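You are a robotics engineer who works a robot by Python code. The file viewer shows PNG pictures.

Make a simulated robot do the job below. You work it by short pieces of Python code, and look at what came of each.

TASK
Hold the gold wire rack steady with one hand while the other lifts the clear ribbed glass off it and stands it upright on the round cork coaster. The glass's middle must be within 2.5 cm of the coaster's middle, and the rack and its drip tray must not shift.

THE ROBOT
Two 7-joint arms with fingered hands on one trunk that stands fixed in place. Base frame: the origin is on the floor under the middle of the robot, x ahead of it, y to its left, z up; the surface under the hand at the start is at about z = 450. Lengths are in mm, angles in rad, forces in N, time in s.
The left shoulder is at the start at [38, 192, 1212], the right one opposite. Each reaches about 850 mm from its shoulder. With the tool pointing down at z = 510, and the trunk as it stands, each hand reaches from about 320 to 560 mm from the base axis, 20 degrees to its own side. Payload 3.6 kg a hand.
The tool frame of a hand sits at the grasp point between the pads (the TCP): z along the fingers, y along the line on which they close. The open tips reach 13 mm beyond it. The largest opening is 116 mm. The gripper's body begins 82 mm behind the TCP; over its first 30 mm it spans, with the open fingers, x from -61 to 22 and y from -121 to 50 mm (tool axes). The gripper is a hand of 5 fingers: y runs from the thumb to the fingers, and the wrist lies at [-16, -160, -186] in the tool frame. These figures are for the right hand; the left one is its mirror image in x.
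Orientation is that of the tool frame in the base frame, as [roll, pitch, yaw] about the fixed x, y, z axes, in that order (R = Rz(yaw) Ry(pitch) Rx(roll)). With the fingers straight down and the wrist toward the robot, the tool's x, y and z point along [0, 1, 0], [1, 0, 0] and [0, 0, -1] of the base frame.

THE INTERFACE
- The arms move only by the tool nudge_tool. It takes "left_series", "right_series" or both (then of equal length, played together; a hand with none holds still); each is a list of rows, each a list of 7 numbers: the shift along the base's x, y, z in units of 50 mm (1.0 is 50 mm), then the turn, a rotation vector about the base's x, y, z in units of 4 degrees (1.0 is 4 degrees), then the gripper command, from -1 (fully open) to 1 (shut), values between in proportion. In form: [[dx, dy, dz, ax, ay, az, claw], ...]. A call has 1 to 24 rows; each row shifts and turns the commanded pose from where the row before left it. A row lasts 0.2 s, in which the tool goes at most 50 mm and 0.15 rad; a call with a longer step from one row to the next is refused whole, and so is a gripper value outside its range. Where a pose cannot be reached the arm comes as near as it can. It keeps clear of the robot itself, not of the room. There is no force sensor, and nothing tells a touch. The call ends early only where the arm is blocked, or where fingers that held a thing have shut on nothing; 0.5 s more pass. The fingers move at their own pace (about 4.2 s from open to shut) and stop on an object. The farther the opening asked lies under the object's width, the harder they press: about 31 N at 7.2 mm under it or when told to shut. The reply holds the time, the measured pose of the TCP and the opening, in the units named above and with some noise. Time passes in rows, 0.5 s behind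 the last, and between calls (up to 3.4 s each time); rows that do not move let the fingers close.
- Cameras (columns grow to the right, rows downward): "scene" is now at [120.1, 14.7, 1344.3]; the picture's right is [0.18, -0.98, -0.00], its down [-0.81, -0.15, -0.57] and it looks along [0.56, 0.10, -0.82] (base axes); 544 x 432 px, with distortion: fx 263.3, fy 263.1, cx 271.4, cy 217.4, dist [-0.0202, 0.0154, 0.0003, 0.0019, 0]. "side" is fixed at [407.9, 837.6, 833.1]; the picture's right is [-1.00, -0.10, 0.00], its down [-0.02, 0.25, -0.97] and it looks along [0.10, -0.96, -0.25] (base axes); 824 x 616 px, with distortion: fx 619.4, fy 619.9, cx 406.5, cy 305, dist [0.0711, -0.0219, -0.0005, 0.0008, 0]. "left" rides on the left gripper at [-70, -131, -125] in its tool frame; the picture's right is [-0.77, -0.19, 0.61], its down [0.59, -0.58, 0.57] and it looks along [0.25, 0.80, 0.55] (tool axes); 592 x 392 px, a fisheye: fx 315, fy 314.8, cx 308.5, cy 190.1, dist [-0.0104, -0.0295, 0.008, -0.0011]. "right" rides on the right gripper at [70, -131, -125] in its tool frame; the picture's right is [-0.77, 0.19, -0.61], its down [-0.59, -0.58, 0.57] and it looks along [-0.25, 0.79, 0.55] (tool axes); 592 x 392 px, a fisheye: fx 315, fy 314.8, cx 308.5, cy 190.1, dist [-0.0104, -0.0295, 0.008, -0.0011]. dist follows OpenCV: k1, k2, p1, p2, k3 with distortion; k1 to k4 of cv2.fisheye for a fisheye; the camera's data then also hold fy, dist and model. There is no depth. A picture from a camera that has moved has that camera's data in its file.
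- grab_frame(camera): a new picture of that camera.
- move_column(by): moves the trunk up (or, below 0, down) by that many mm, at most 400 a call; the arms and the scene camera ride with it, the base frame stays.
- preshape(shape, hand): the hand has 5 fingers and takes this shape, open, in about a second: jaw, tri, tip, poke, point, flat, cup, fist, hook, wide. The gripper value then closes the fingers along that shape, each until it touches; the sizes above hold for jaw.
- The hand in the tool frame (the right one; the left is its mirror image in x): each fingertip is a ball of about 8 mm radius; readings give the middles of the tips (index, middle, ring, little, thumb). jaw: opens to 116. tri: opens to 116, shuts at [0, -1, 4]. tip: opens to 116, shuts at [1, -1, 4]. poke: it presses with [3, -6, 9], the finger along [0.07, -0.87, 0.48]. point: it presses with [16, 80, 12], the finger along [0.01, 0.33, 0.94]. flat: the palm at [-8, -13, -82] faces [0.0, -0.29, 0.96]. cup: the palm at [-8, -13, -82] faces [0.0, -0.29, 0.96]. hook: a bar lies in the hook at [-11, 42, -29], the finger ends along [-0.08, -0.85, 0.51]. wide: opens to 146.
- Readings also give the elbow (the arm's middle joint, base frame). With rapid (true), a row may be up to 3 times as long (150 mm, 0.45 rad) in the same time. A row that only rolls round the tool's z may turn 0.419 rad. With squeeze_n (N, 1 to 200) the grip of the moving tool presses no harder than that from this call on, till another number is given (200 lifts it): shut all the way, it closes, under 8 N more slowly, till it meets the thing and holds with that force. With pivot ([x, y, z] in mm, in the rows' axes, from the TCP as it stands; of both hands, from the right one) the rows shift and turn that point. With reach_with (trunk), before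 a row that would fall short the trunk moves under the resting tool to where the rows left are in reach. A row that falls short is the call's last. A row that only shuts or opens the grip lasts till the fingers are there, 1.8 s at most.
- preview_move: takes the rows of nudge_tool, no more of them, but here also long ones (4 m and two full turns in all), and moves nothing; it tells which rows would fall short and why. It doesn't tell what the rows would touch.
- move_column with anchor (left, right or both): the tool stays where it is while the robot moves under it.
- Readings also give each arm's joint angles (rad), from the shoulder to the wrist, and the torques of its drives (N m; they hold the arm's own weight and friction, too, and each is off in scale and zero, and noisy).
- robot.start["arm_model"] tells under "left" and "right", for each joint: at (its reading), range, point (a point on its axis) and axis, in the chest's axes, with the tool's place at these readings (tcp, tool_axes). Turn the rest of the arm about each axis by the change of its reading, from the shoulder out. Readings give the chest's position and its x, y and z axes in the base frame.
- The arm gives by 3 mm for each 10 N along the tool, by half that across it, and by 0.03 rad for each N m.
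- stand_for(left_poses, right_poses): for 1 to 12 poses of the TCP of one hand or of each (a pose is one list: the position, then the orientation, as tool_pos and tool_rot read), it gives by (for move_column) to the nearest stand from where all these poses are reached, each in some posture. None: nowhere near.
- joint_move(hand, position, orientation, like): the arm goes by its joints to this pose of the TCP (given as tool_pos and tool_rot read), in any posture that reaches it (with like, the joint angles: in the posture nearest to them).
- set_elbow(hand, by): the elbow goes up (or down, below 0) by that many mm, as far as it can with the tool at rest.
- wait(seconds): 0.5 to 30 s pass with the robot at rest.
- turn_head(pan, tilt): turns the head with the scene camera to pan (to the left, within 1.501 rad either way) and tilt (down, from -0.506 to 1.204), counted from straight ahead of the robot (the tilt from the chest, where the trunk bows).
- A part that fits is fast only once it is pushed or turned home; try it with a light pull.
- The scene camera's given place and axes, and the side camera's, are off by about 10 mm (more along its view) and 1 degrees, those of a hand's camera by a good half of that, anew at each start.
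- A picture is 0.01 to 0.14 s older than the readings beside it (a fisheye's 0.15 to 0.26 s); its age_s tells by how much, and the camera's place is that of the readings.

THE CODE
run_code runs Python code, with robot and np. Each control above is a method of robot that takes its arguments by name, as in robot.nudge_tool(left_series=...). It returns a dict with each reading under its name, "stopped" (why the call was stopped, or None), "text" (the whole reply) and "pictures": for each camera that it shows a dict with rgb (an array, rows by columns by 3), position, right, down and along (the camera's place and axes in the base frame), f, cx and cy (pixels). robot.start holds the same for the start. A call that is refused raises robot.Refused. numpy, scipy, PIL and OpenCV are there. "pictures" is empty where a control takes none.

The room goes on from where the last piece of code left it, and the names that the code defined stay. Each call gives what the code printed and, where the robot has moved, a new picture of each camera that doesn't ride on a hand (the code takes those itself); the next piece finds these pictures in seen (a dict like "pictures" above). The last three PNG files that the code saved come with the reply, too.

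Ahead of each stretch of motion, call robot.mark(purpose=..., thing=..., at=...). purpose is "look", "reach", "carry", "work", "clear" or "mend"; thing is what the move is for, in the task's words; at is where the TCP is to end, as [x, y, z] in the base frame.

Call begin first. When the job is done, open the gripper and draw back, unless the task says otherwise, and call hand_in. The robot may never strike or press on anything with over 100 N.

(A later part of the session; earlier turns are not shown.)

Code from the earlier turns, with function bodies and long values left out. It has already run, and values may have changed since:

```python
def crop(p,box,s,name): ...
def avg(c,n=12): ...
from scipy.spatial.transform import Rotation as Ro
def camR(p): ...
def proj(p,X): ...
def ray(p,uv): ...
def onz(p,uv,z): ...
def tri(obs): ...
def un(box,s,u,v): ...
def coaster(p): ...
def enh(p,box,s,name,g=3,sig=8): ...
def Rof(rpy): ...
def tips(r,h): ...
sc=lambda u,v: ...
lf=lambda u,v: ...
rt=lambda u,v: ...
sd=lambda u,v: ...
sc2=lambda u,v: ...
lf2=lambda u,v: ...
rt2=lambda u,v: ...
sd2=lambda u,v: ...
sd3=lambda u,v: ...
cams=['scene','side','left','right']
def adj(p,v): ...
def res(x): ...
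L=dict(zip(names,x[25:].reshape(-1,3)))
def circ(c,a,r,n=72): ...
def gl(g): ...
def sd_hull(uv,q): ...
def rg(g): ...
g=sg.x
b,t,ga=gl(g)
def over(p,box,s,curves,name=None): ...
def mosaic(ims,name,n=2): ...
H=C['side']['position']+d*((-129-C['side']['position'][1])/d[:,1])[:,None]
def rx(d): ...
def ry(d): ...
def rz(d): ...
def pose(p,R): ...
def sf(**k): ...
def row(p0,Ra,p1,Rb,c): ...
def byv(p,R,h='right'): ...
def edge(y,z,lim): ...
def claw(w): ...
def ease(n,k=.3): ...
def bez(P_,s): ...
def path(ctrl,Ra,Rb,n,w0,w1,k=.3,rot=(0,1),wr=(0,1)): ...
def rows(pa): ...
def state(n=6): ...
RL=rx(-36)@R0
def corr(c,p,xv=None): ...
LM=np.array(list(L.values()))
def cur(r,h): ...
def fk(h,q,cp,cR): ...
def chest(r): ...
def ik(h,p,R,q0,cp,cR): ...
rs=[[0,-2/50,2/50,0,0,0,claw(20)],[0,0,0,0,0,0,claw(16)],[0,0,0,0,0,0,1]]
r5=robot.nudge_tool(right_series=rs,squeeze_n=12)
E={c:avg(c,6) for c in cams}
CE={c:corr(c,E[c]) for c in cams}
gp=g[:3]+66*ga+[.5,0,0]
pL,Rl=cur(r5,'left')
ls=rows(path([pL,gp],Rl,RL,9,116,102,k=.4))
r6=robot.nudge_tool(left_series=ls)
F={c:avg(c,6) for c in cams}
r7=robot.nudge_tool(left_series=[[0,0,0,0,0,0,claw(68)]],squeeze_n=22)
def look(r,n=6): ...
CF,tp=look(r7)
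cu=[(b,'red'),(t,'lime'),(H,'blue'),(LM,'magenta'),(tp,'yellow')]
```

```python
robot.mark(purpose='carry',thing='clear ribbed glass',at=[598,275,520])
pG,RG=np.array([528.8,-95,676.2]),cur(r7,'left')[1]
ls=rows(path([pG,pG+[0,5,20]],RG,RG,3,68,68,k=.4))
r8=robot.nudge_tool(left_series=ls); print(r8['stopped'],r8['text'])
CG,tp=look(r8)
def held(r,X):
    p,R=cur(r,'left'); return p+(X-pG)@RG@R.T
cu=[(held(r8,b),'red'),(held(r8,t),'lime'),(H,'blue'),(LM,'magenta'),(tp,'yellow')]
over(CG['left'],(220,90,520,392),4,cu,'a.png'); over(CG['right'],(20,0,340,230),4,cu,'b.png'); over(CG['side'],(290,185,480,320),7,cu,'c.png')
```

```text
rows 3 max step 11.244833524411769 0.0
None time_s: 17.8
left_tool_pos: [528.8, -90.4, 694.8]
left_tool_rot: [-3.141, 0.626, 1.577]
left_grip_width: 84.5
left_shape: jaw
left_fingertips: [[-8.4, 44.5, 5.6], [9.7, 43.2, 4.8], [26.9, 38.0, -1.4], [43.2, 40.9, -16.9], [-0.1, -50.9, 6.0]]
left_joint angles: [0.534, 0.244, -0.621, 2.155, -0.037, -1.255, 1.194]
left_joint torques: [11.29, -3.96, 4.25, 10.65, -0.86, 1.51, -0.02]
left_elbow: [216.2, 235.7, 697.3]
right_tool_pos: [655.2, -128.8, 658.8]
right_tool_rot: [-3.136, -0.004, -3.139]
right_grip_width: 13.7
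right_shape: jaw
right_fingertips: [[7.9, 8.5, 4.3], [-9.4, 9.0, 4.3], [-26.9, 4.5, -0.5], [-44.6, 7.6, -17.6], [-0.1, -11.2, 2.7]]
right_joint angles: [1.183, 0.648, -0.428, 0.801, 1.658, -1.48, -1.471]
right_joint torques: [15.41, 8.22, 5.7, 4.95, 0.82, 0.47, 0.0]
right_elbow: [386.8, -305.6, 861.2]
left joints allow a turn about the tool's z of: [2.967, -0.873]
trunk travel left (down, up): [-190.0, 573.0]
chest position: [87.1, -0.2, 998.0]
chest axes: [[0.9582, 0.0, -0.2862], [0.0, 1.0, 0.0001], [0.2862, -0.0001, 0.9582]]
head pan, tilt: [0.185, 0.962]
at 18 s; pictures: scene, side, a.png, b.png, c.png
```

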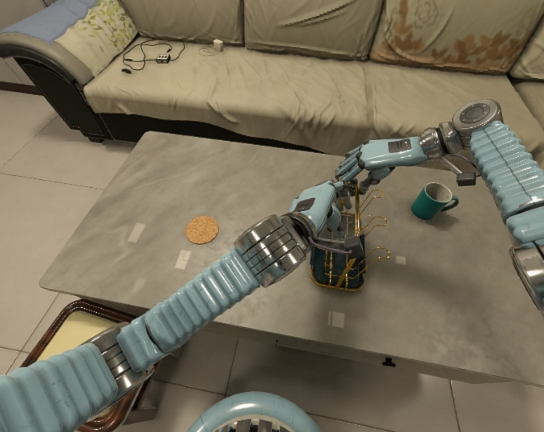

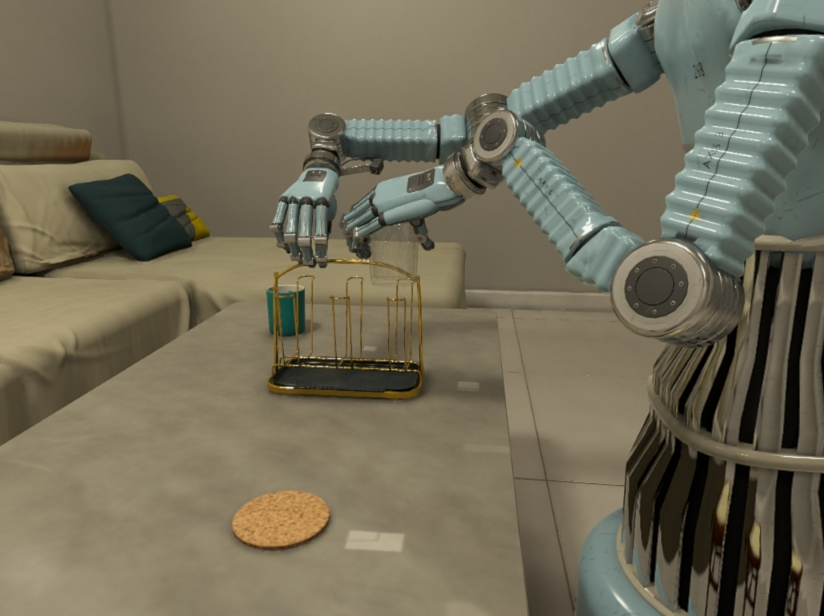

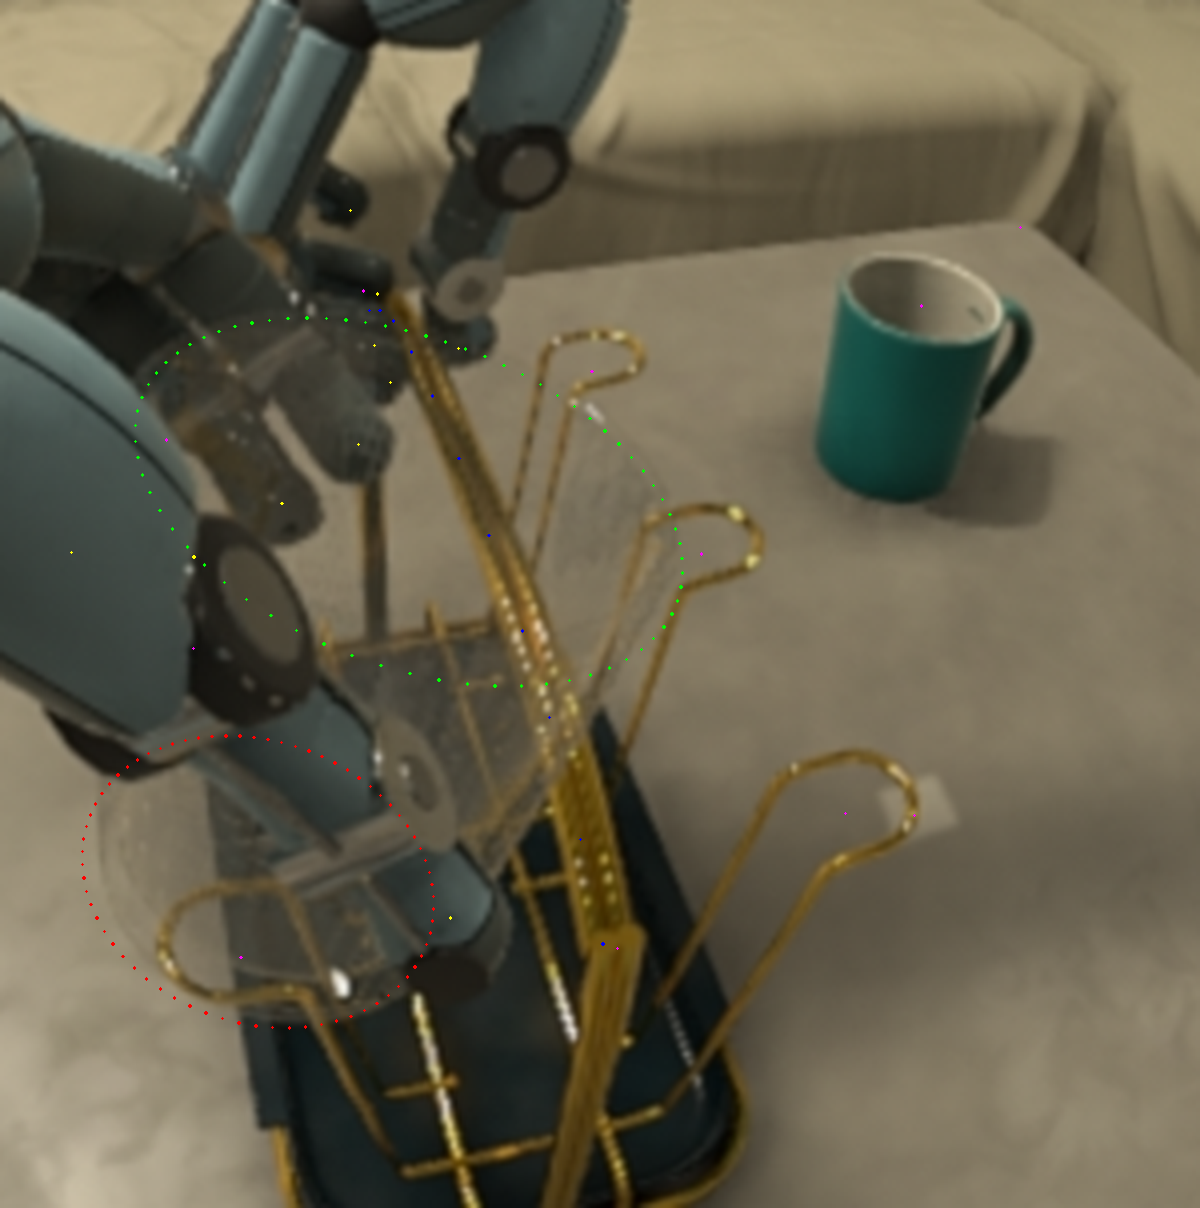

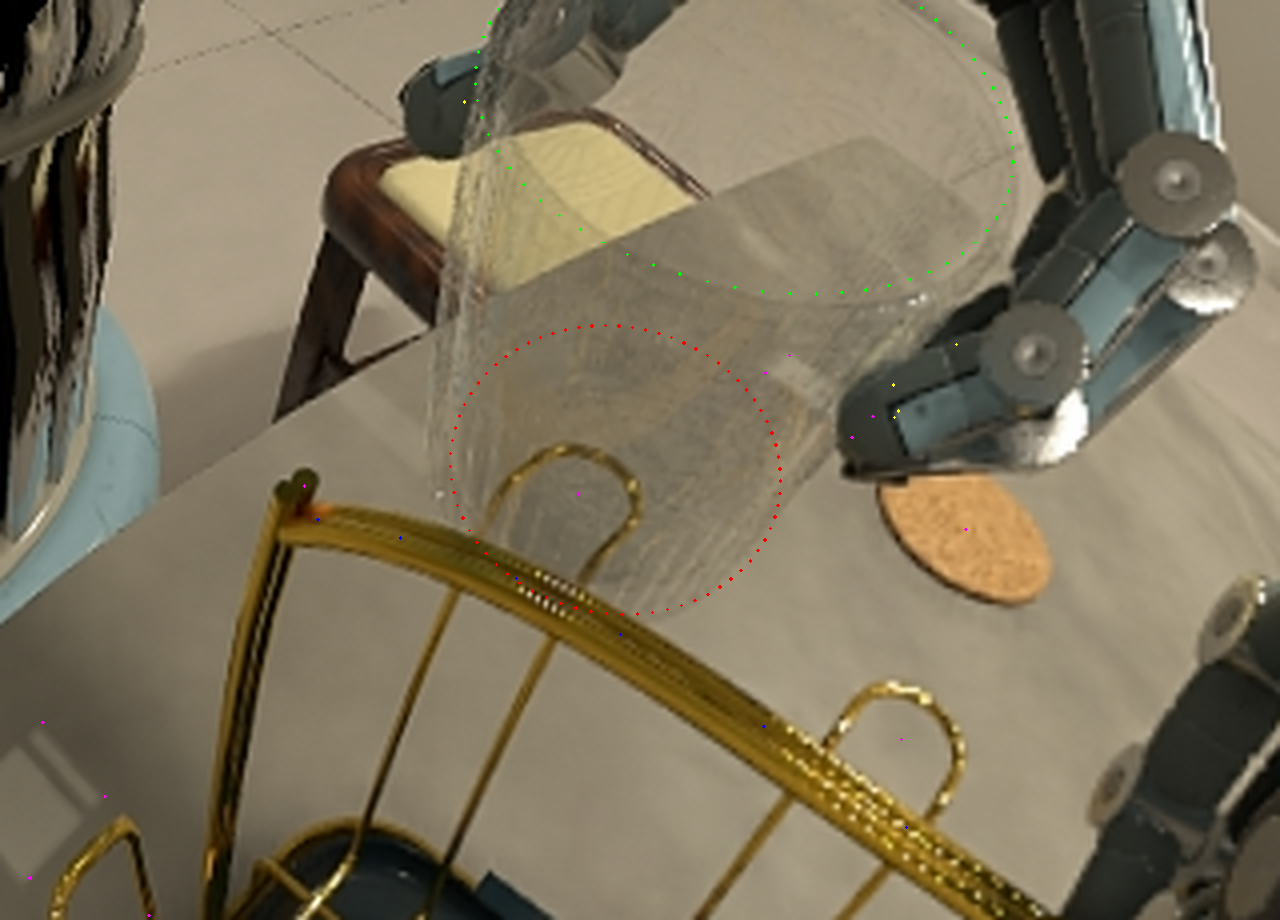

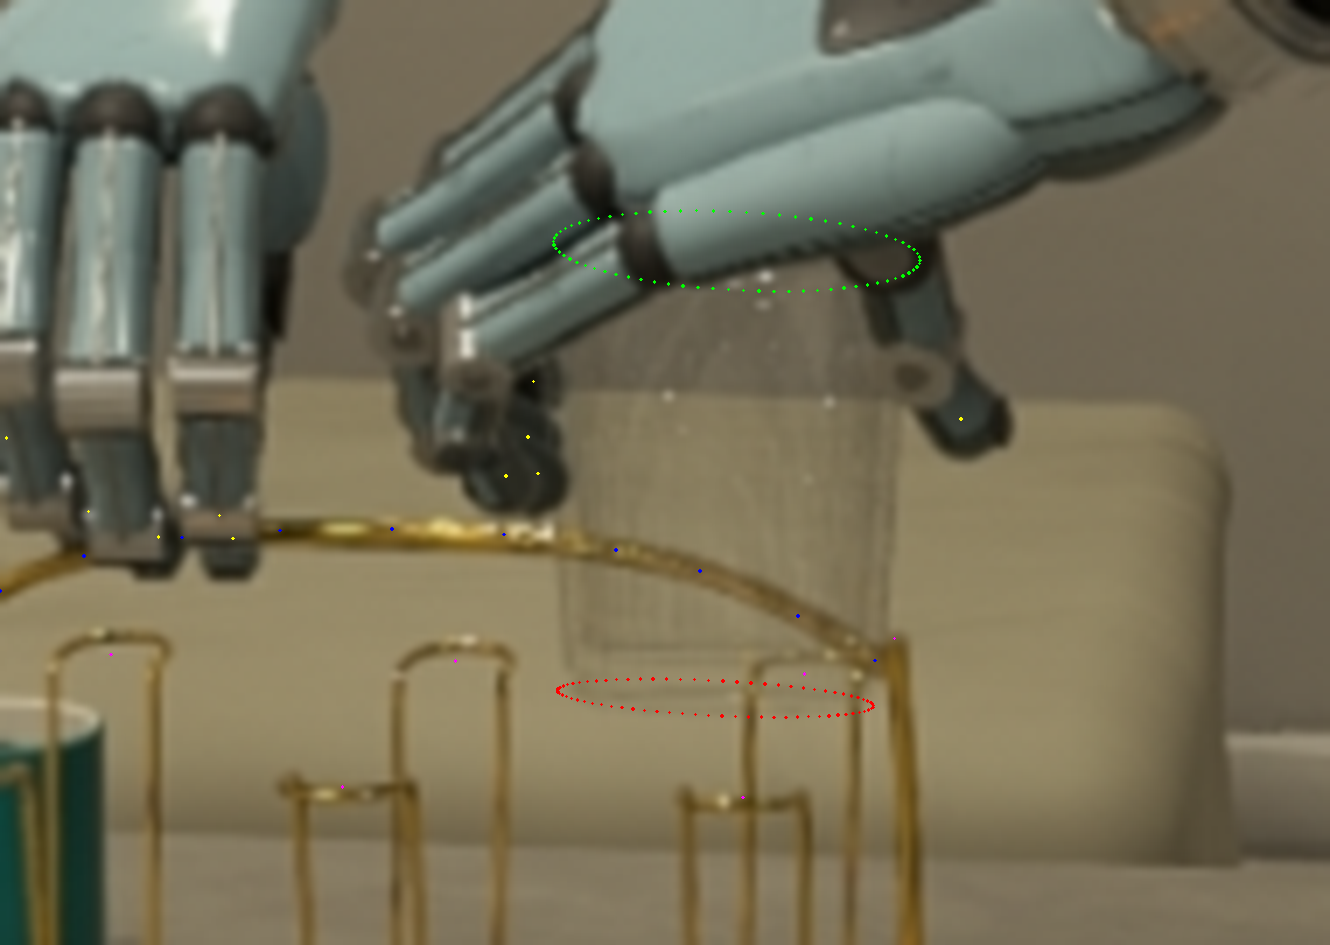

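```python
aT=RG.T@ga; bT=RG.T@(g[:3]-pG)
def upright(R,aT):
    a=R@aT; v=np.cross(a,[0,0,1]); return Ro.from_rotvec(v/np.linalg.norm(v)*np.arccos(a[2])).as_matrix()@R
RP=rz(20)@upright(RG,aT)
CO=np.array([598,275.3,454.5])
pP=CO-RP@bT; print(pP,pP+RP@[16,-160,-186])
pL,Rl=cur(r8,'left')
hov=pP+[0,0,24]
pa=path([pL,pL+[0,120,75],hov+[0,0,170],hov],Rl,RP,20,68,68,k=.35,rot=(0,.8))
pr_=np.vstack([circ(L[n]+[0,0,2],np.array([0,0,1.]),17,24) for n in ['pLN','pLM']])
for p,R,w in pa[:10]:
    X=(pr_-p)@R-bT; h=X@aT; rr=np.linalg.norm(X-np.outer(h,aT),axis=1)
    print(p,np.hypot(np.maximum(rr-38,0),np.maximum(-h,0)).min())
ls=rows(pa); print(robot.preview_move(left_series=ls)['text'])
```

```text
[598.01 276.68 521.01] [392.65 372.43 616.45]
[528.8 -90.4 694.8] 13.923782686921657
[528.81 -88.18 696.16] 14.544143917961001
[528.92 -81.39 700.06] 16.24404677626315
[529.39 -69.74 705.89] 18.56717384111657
[530.57 -52.87 712.75] 24.43924900201895
[532.84 -30.51 719.49] 31.4522622001226
[536.51  -2.58 724.86] 43.84137384088326
[541.82  30.78 727.56] 68.00102260551414
[548.38  66.66 726.44] 97.3708428853734
[555.54 102.09 721.34] 127.67094642808253
rows 20 max step 36.49645098161734 0.04595199836621244
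every row is in reach
left fingertips at the last pose, as now bent (base frame): [[642.0, 283.0, 550.0], [638.0, 293.0, 535.0], [628.0, 305.0, 525.0], [623.0, 327.0, 520.0], [552.0, 254.0, 543.0]]
at 18 s; pictures: scene, side
```

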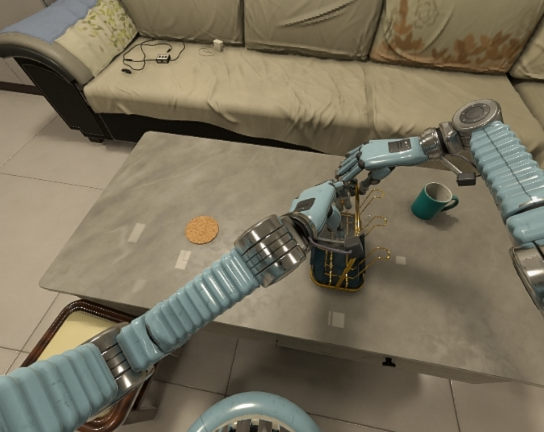

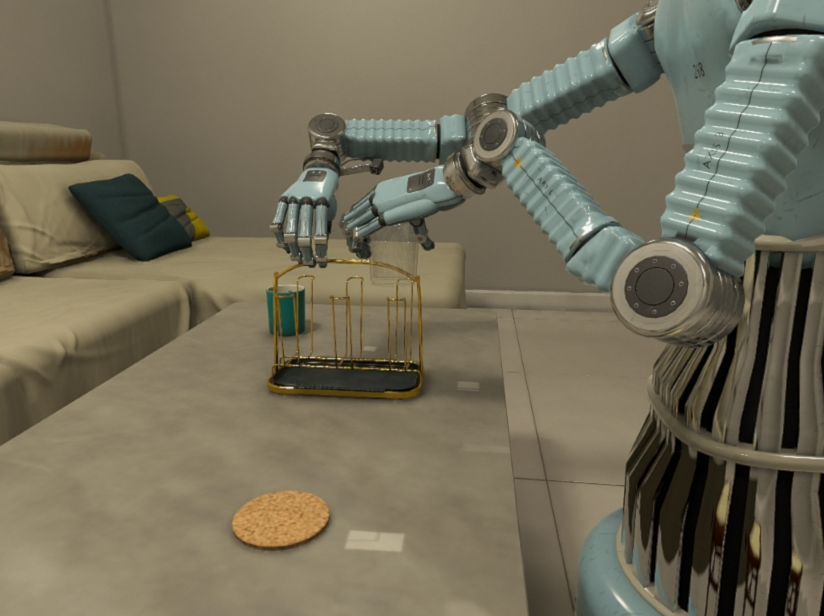

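```python
r9=robot.nudge_tool(left_series=ls); print(r9['stopped'],r9['text'])
CH,tp=look(r9,10)
cc=circ(CO,np.array([0,0,1.]),49)
cu=[(held(r9,b),'red'),(held(r9,t),'lime'),(cc,'blue'),(LM,'magenta'),(tp,'yellow')]
over(CH['left'],(180,120,460,392),4,cu,'a.png'); over(CH['scene'],(150,180,240,260),12,cu,'b.png'); over(CH['side'],(190,340,410,570),5,cu,'c.png')
```

```text
None time_s: 22.3
left_tool_pos: [596.9, 277.3, 545.3]
left_tool_rot: [-3.131, 0.954, 1.933]
left_grip_width: 84.6
left_shape: jaw
left_fingertips: [[-8.4, 44.5, 5.6], [10.9, 45.2, 4.9], [28.3, 37.5, -0.7], [43.2, 40.9, -16.9], [0.4, -50.8, 5.6]]
left_joint angles: [0.255, 0.894, -0.436, 1.471, 0.995, 0.042, 0.949]
left_joint torques: [8.65, 14.03, 9.51, 7.7, -0.12, 1.77, -0.05]
left_elbow: [142.0, 424.2, 782.5]
right_tool_pos: [655.3, -128.6, 658.7]
right_tool_rot: [-3.136, -0.004, -3.139]
right_grip_width: 14.2
right_shape: jaw
right_fingertips: [[7.9, 8.5, 4.3], [-9.4, 9.0, 4.3], [-26.9, 4.5, -0.5], [-44.6, 7.6, -17.6], [0.4, -11.6, 2.1]]
right_joint angles: [1.183, 0.648, -0.428, 0.801, 1.658, -1.48, -1.471]
right_joint torques: [15.75, 8.38, 5.79, 4.8, 0.85, 0.27, 0.02]
right_elbow: [386.8, -305.6, 861.2]
left joints allow a turn about the tool's z of: [0.698, 0.0]
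trunk travel left (down, up): [-190.0, 573.0]
chest position: [87.2, 0.2, 998.0]
chest axes: [[0.9581, 0.0001, -0.2863], [-0.0001, 1.0, -0.0003], [0.2863, 0.0003, 0.9581]]
head pan, tilt: [0.185, 0.962]
at 22 s; pictures: scene, side, a.png, b.png, c.png
```

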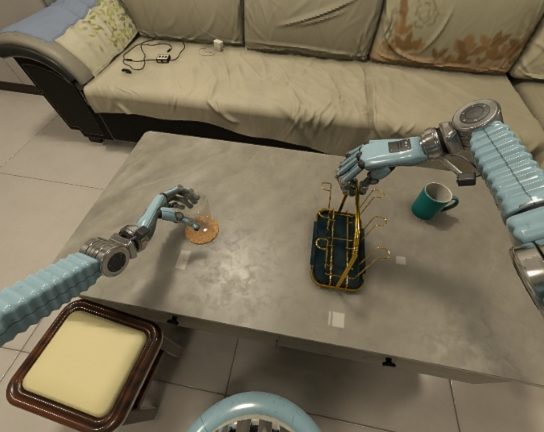

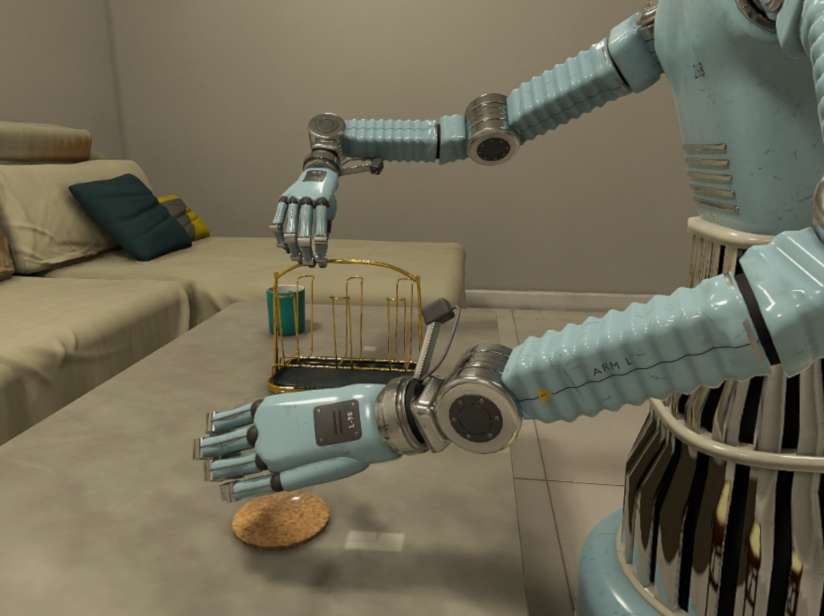

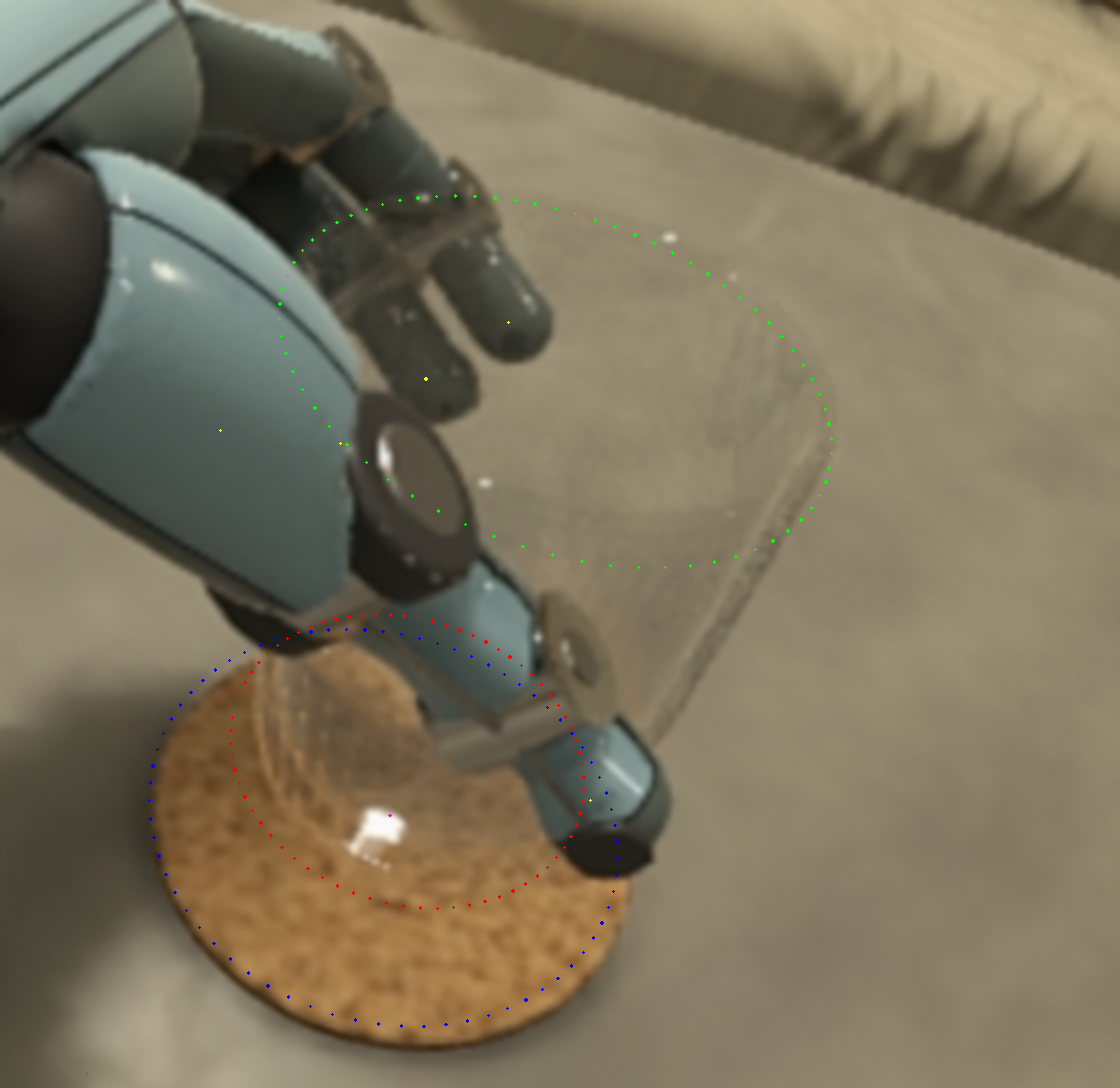

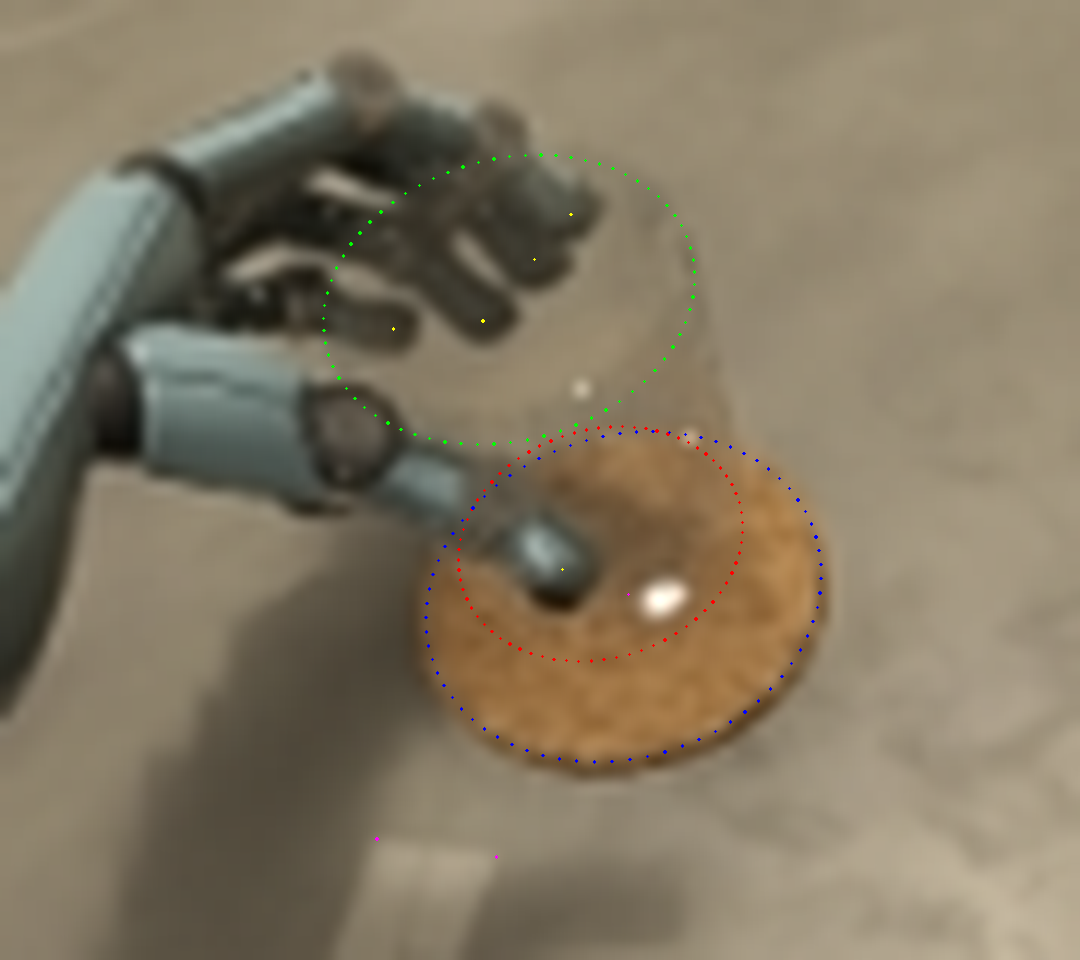

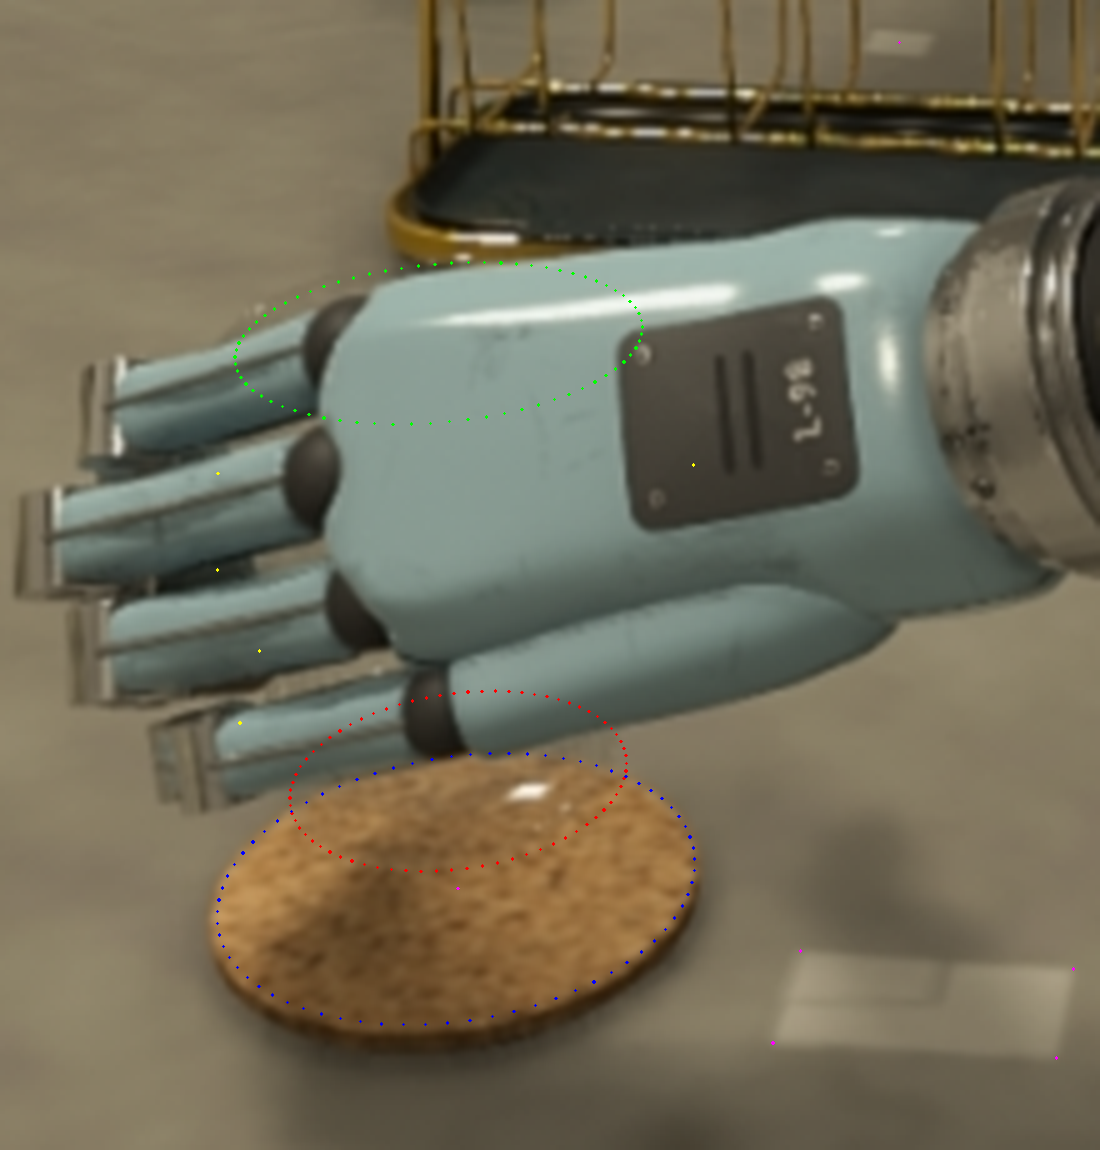

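```python
pL,Rl=cur(r9,'left')
ls=rows(path([pL,pL+[0,0,-26.5]],Rl,Rl,6,68,68,k=.45))
r10=robot.nudge_tool(left_series=ls); print(r10['stopped'],r10['text'])
CI,tp=look(r10,10)
cu=[(held(r10,b),'red'),(held(r10,t),'lime'),(cc,'blue'),(LM,'magenta'),(tp,'yellow')]
print(held(r10,g[:3]))
over(CI['left'],(180,120,460,392),4,cu,'a.png'); over(CI['scene'],(150,180,240,260),12,cu,'b.png'); over(CI['side'],(190,400,370,570),6,cu,'c.png')
```

```text
rows 6 max step 7.361111111111087 0.0
None time_s: 23.6
left_tool_pos: [600.2, 276.6, 522.6]
left_tool_rot: [3.141, 0.957, 1.923]
left_grip_width: 84.5
left_shape: jaw
left_fingertips: [[-8.3, 44.2, 5.6], [9.7, 44.0, 4.3], [27.9, 38.9, -1.6], [43.2, 40.9, -16.9], [0.4, -50.8, 5.6]]
left_joint angles: [0.318, 0.899, -0.56, 1.37, 0.99, 0.148, 0.993]
left_joint torques: [6.35, 13.07, 6.77, 3.55, -0.19, 0.67, -0.13]
left_elbow: [162.1, 420.4, 782.2]
right_tool_pos: [655.1, -128.7, 658.7]
right_tool_rot: [-3.136, -0.004, -3.139]
right_grip_width: 14.2
right_shape: jaw
right_fingertips: [[7.9, 8.5, 4.3], [-9.4, 9.0, 4.3], [-26.9, 4.5, -0.5], [-44.6, 7.6, -17.6], [0.4, -11.6, 2.1]]
right_joint angles: [1.183, 0.648, -0.428, 0.799, 1.658, -1.48, -1.473]
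right_joint torques: [15.9, 8.55, 5.67, 4.26, 0.82, -0.1, 0.01]
right_elbow: [384.6, -303.2, 864.9]
left joints allow a turn about the tool's z of: [0.524, 0.0]
trunk travel left (down, up): [-190.0, 573.0]
chest position: [85.0, 0.3, 996.2]
chest axes: [[0.9583, 0.0002, -0.2857], [-0.0002, 1.0, 0.0], [0.2857, 0.0, 0.9583]]
head pan, tilt: [0.185, 0.962]
[600.63 275.17 456.1 ]
at 24 s; pictures: scene, side, a.png, b.png, c.png
```

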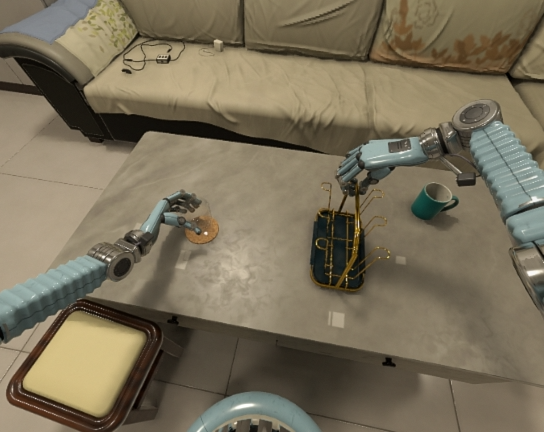

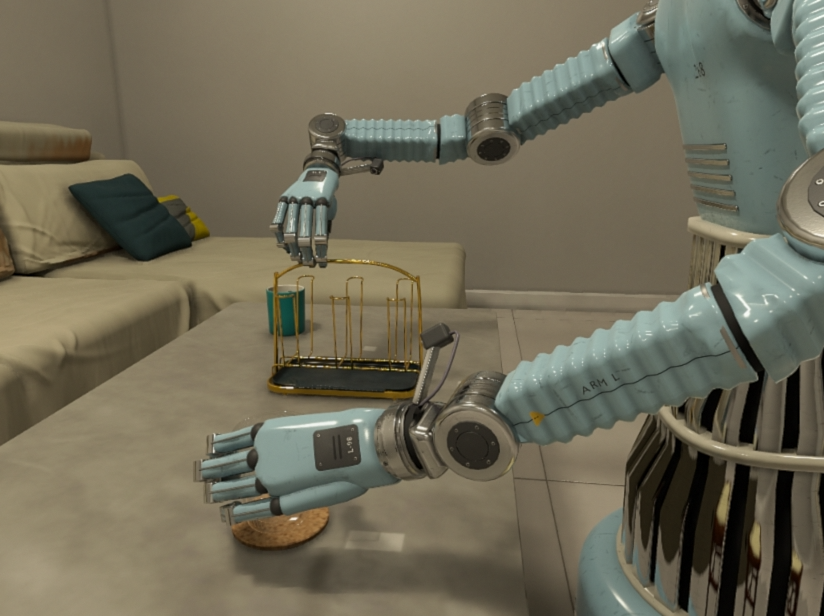

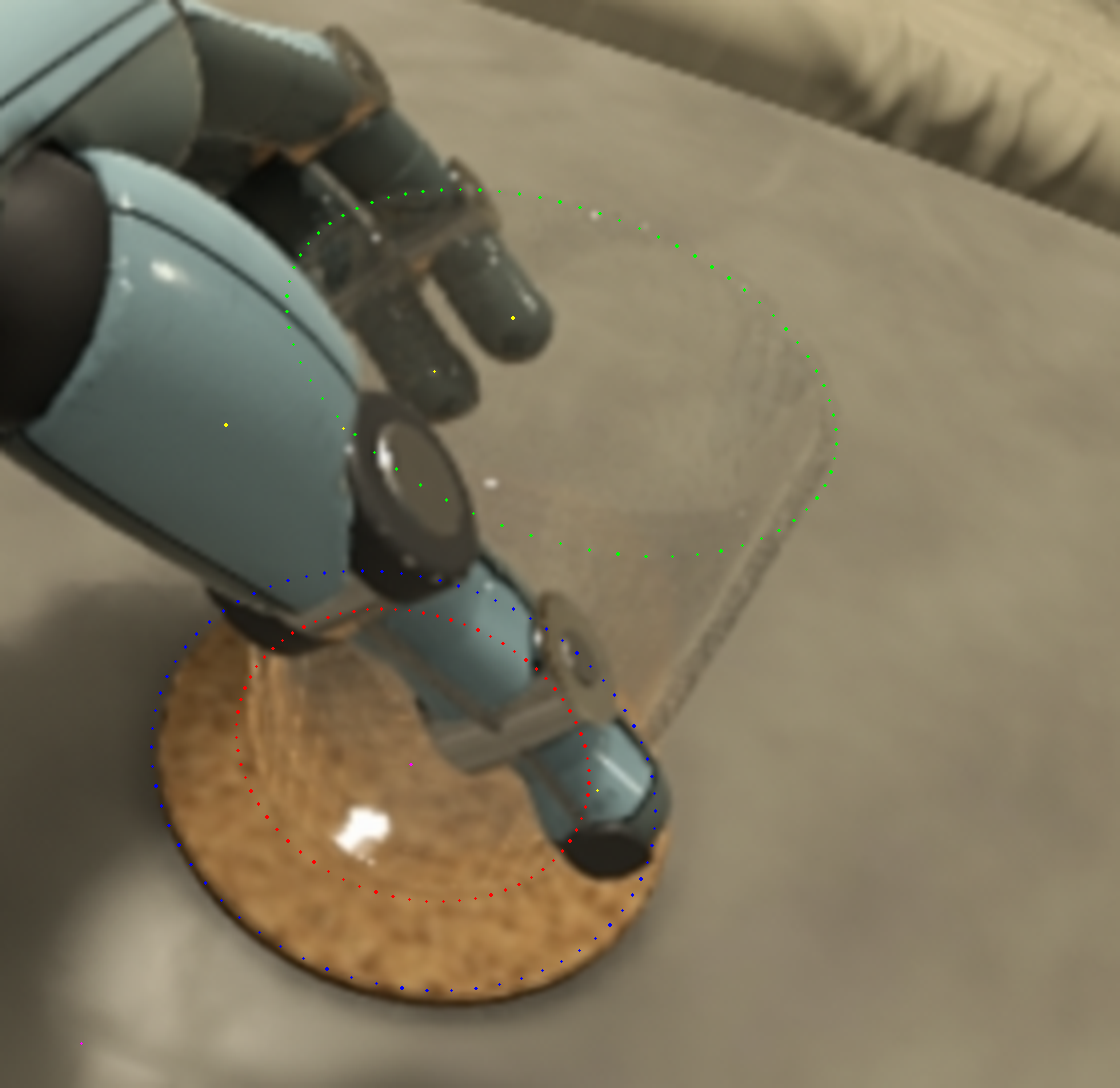

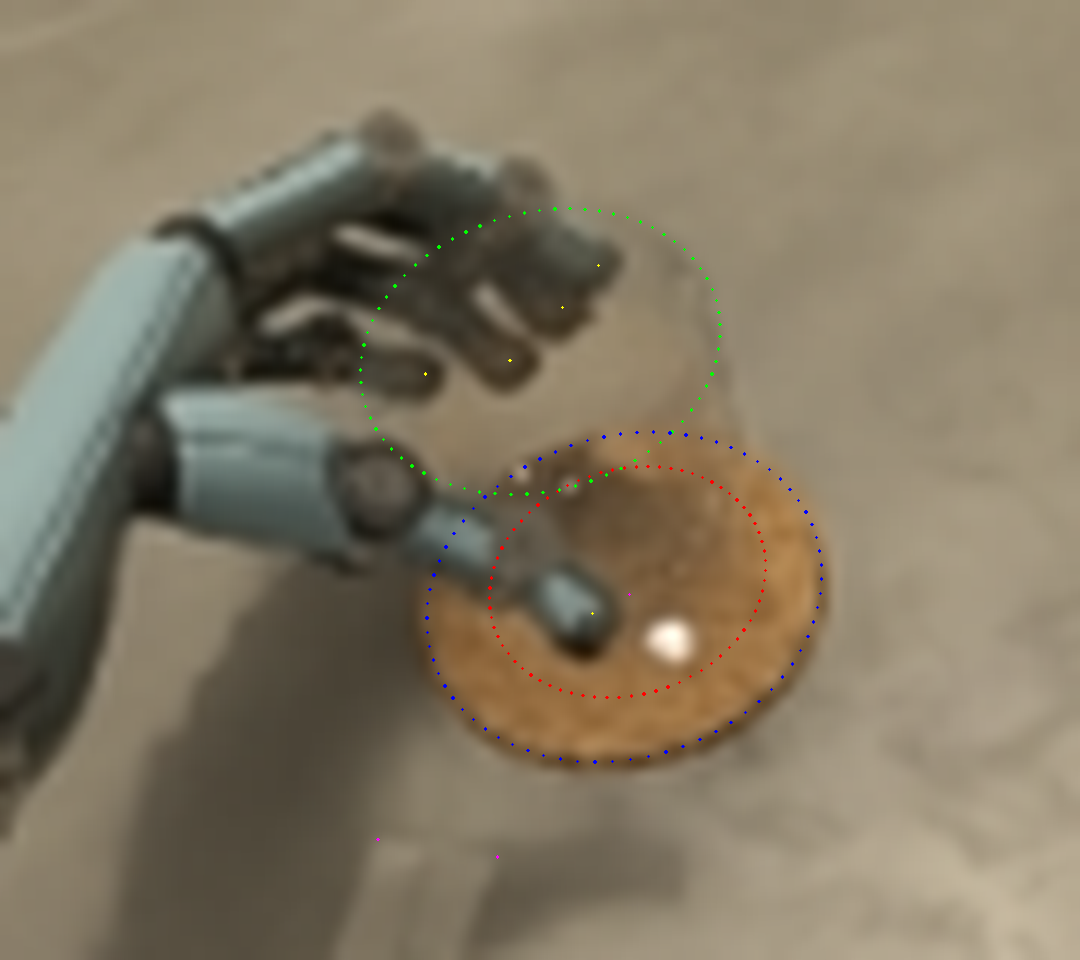

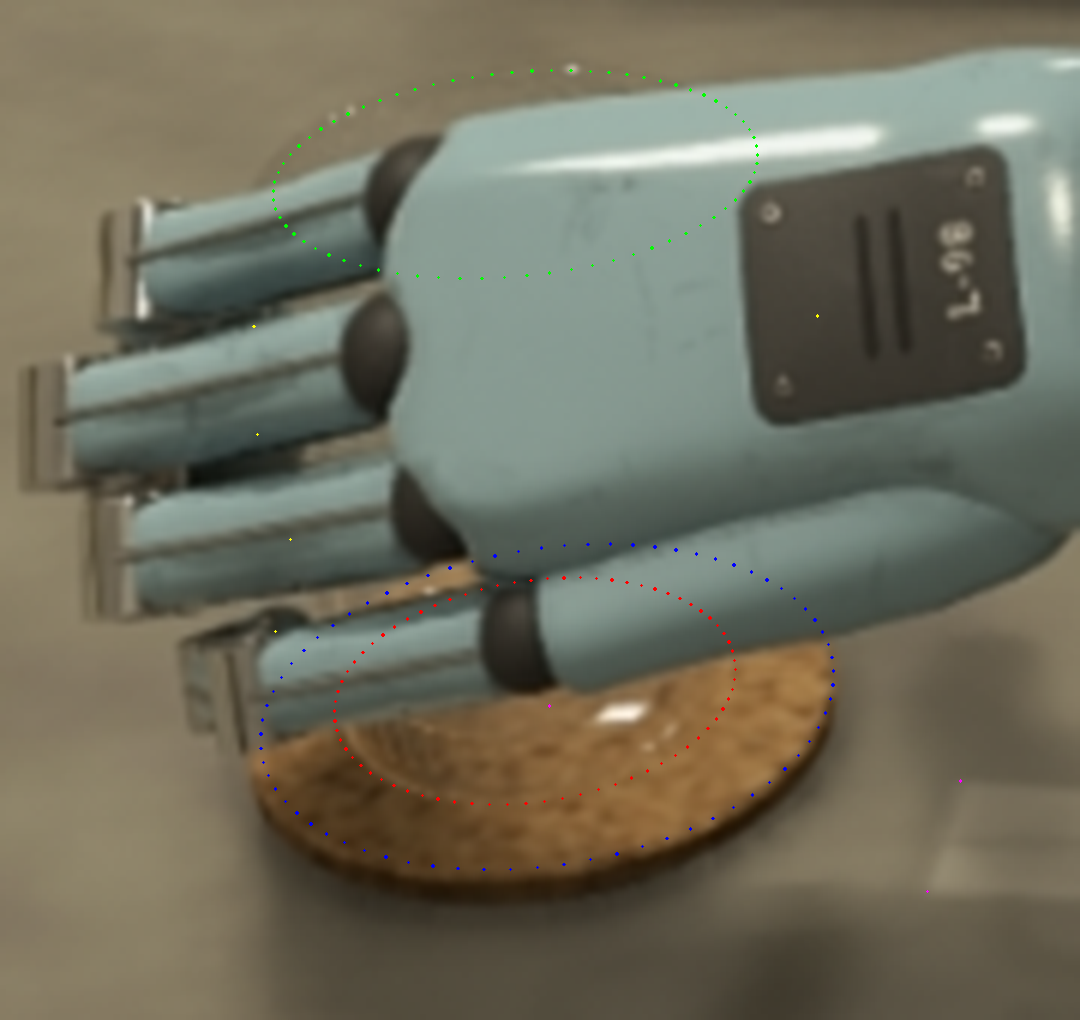

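```python
pL,Rl=cur(r10,'left')
backL=pL-150*Rl[:,2]+[0,0,30]
robot.mark(purpose='clear',thing='clear ribbed glass',at=[round(float(v)) for v in backL])
r11=robot.nudge_tool(left_series=[[0,0,0,0,0,0,-1]]); print(r11['stopped'],r11['text'])
CJ,tp=look(r11,6)
cu=[(held(r10,b),'red'),(held(r10,t),'lime'),(cc,'blue'),(tp,'yellow')]
over(CJ['left'],(180,120,460,392),4,cu,'a.png'); over(CJ['scene'],(150,180,240,260),12,cu,'b.png')
```

```text
None time_s: 25.5
left_tool_pos: [597.7, 276.6, 519.2]
left_tool_rot: [-3.128, 0.955, 1.936]
left_grip_width: 115.8
left_shape: jaw
left_fingertips: [[-8.3, 65.8, 5.3], [10.3, 66.1, 4.3], [27.5, 66.5, -0.4], [44.3, 65.3, -18.1], [-0.7, -67.3, 4.0]]
left_joint angles: [0.318, 0.899, -0.565, 1.363, 0.99, 0.15, 0.997]
left_joint torques: [8.19, 14.05, 7.72, 5.89, -0.11, 1.41, -0.07]
left_elbow: [159.2, 420.2, 783.4]
right_tool_pos: [655.2, -128.7, 658.7]
right_tool_rot: [-3.136, -0.004, -3.139]
right_grip_width: 14.2
right_shape: jaw
right_fingertips: [[7.9, 8.5, 4.3], [-9.4, 9.0, 4.3], [-26.9, 4.5, -0.5], [-44.6, 7.6, -17.6], [0.4, -11.6, 2.1]]
right_joint angles: [1.183, 0.648, -0.428, 0.801, 1.658, -1.48, -1.471]
right_joint torques: [15.38, 8.86, 5.81, 4.68, 0.84, 0.15, 0.05]
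right_elbow: [384.6, -303.2, 864.9]
left joints allow a turn about the tool's z of: [0.524, 0.0]
trunk travel left (down, up): [-190.0, 573.0]
chest position: [85.3, 0.5, 996.0]
chest axes: [[0.9582, -0.0001, -0.2862], [0.0, 1.0, -0.0002], [0.2862, 0.0002, 0.9582]]
head pan, tilt: [0.185, 0.962]
at 26 s; pictures: scene, side, a.png, b.png
```

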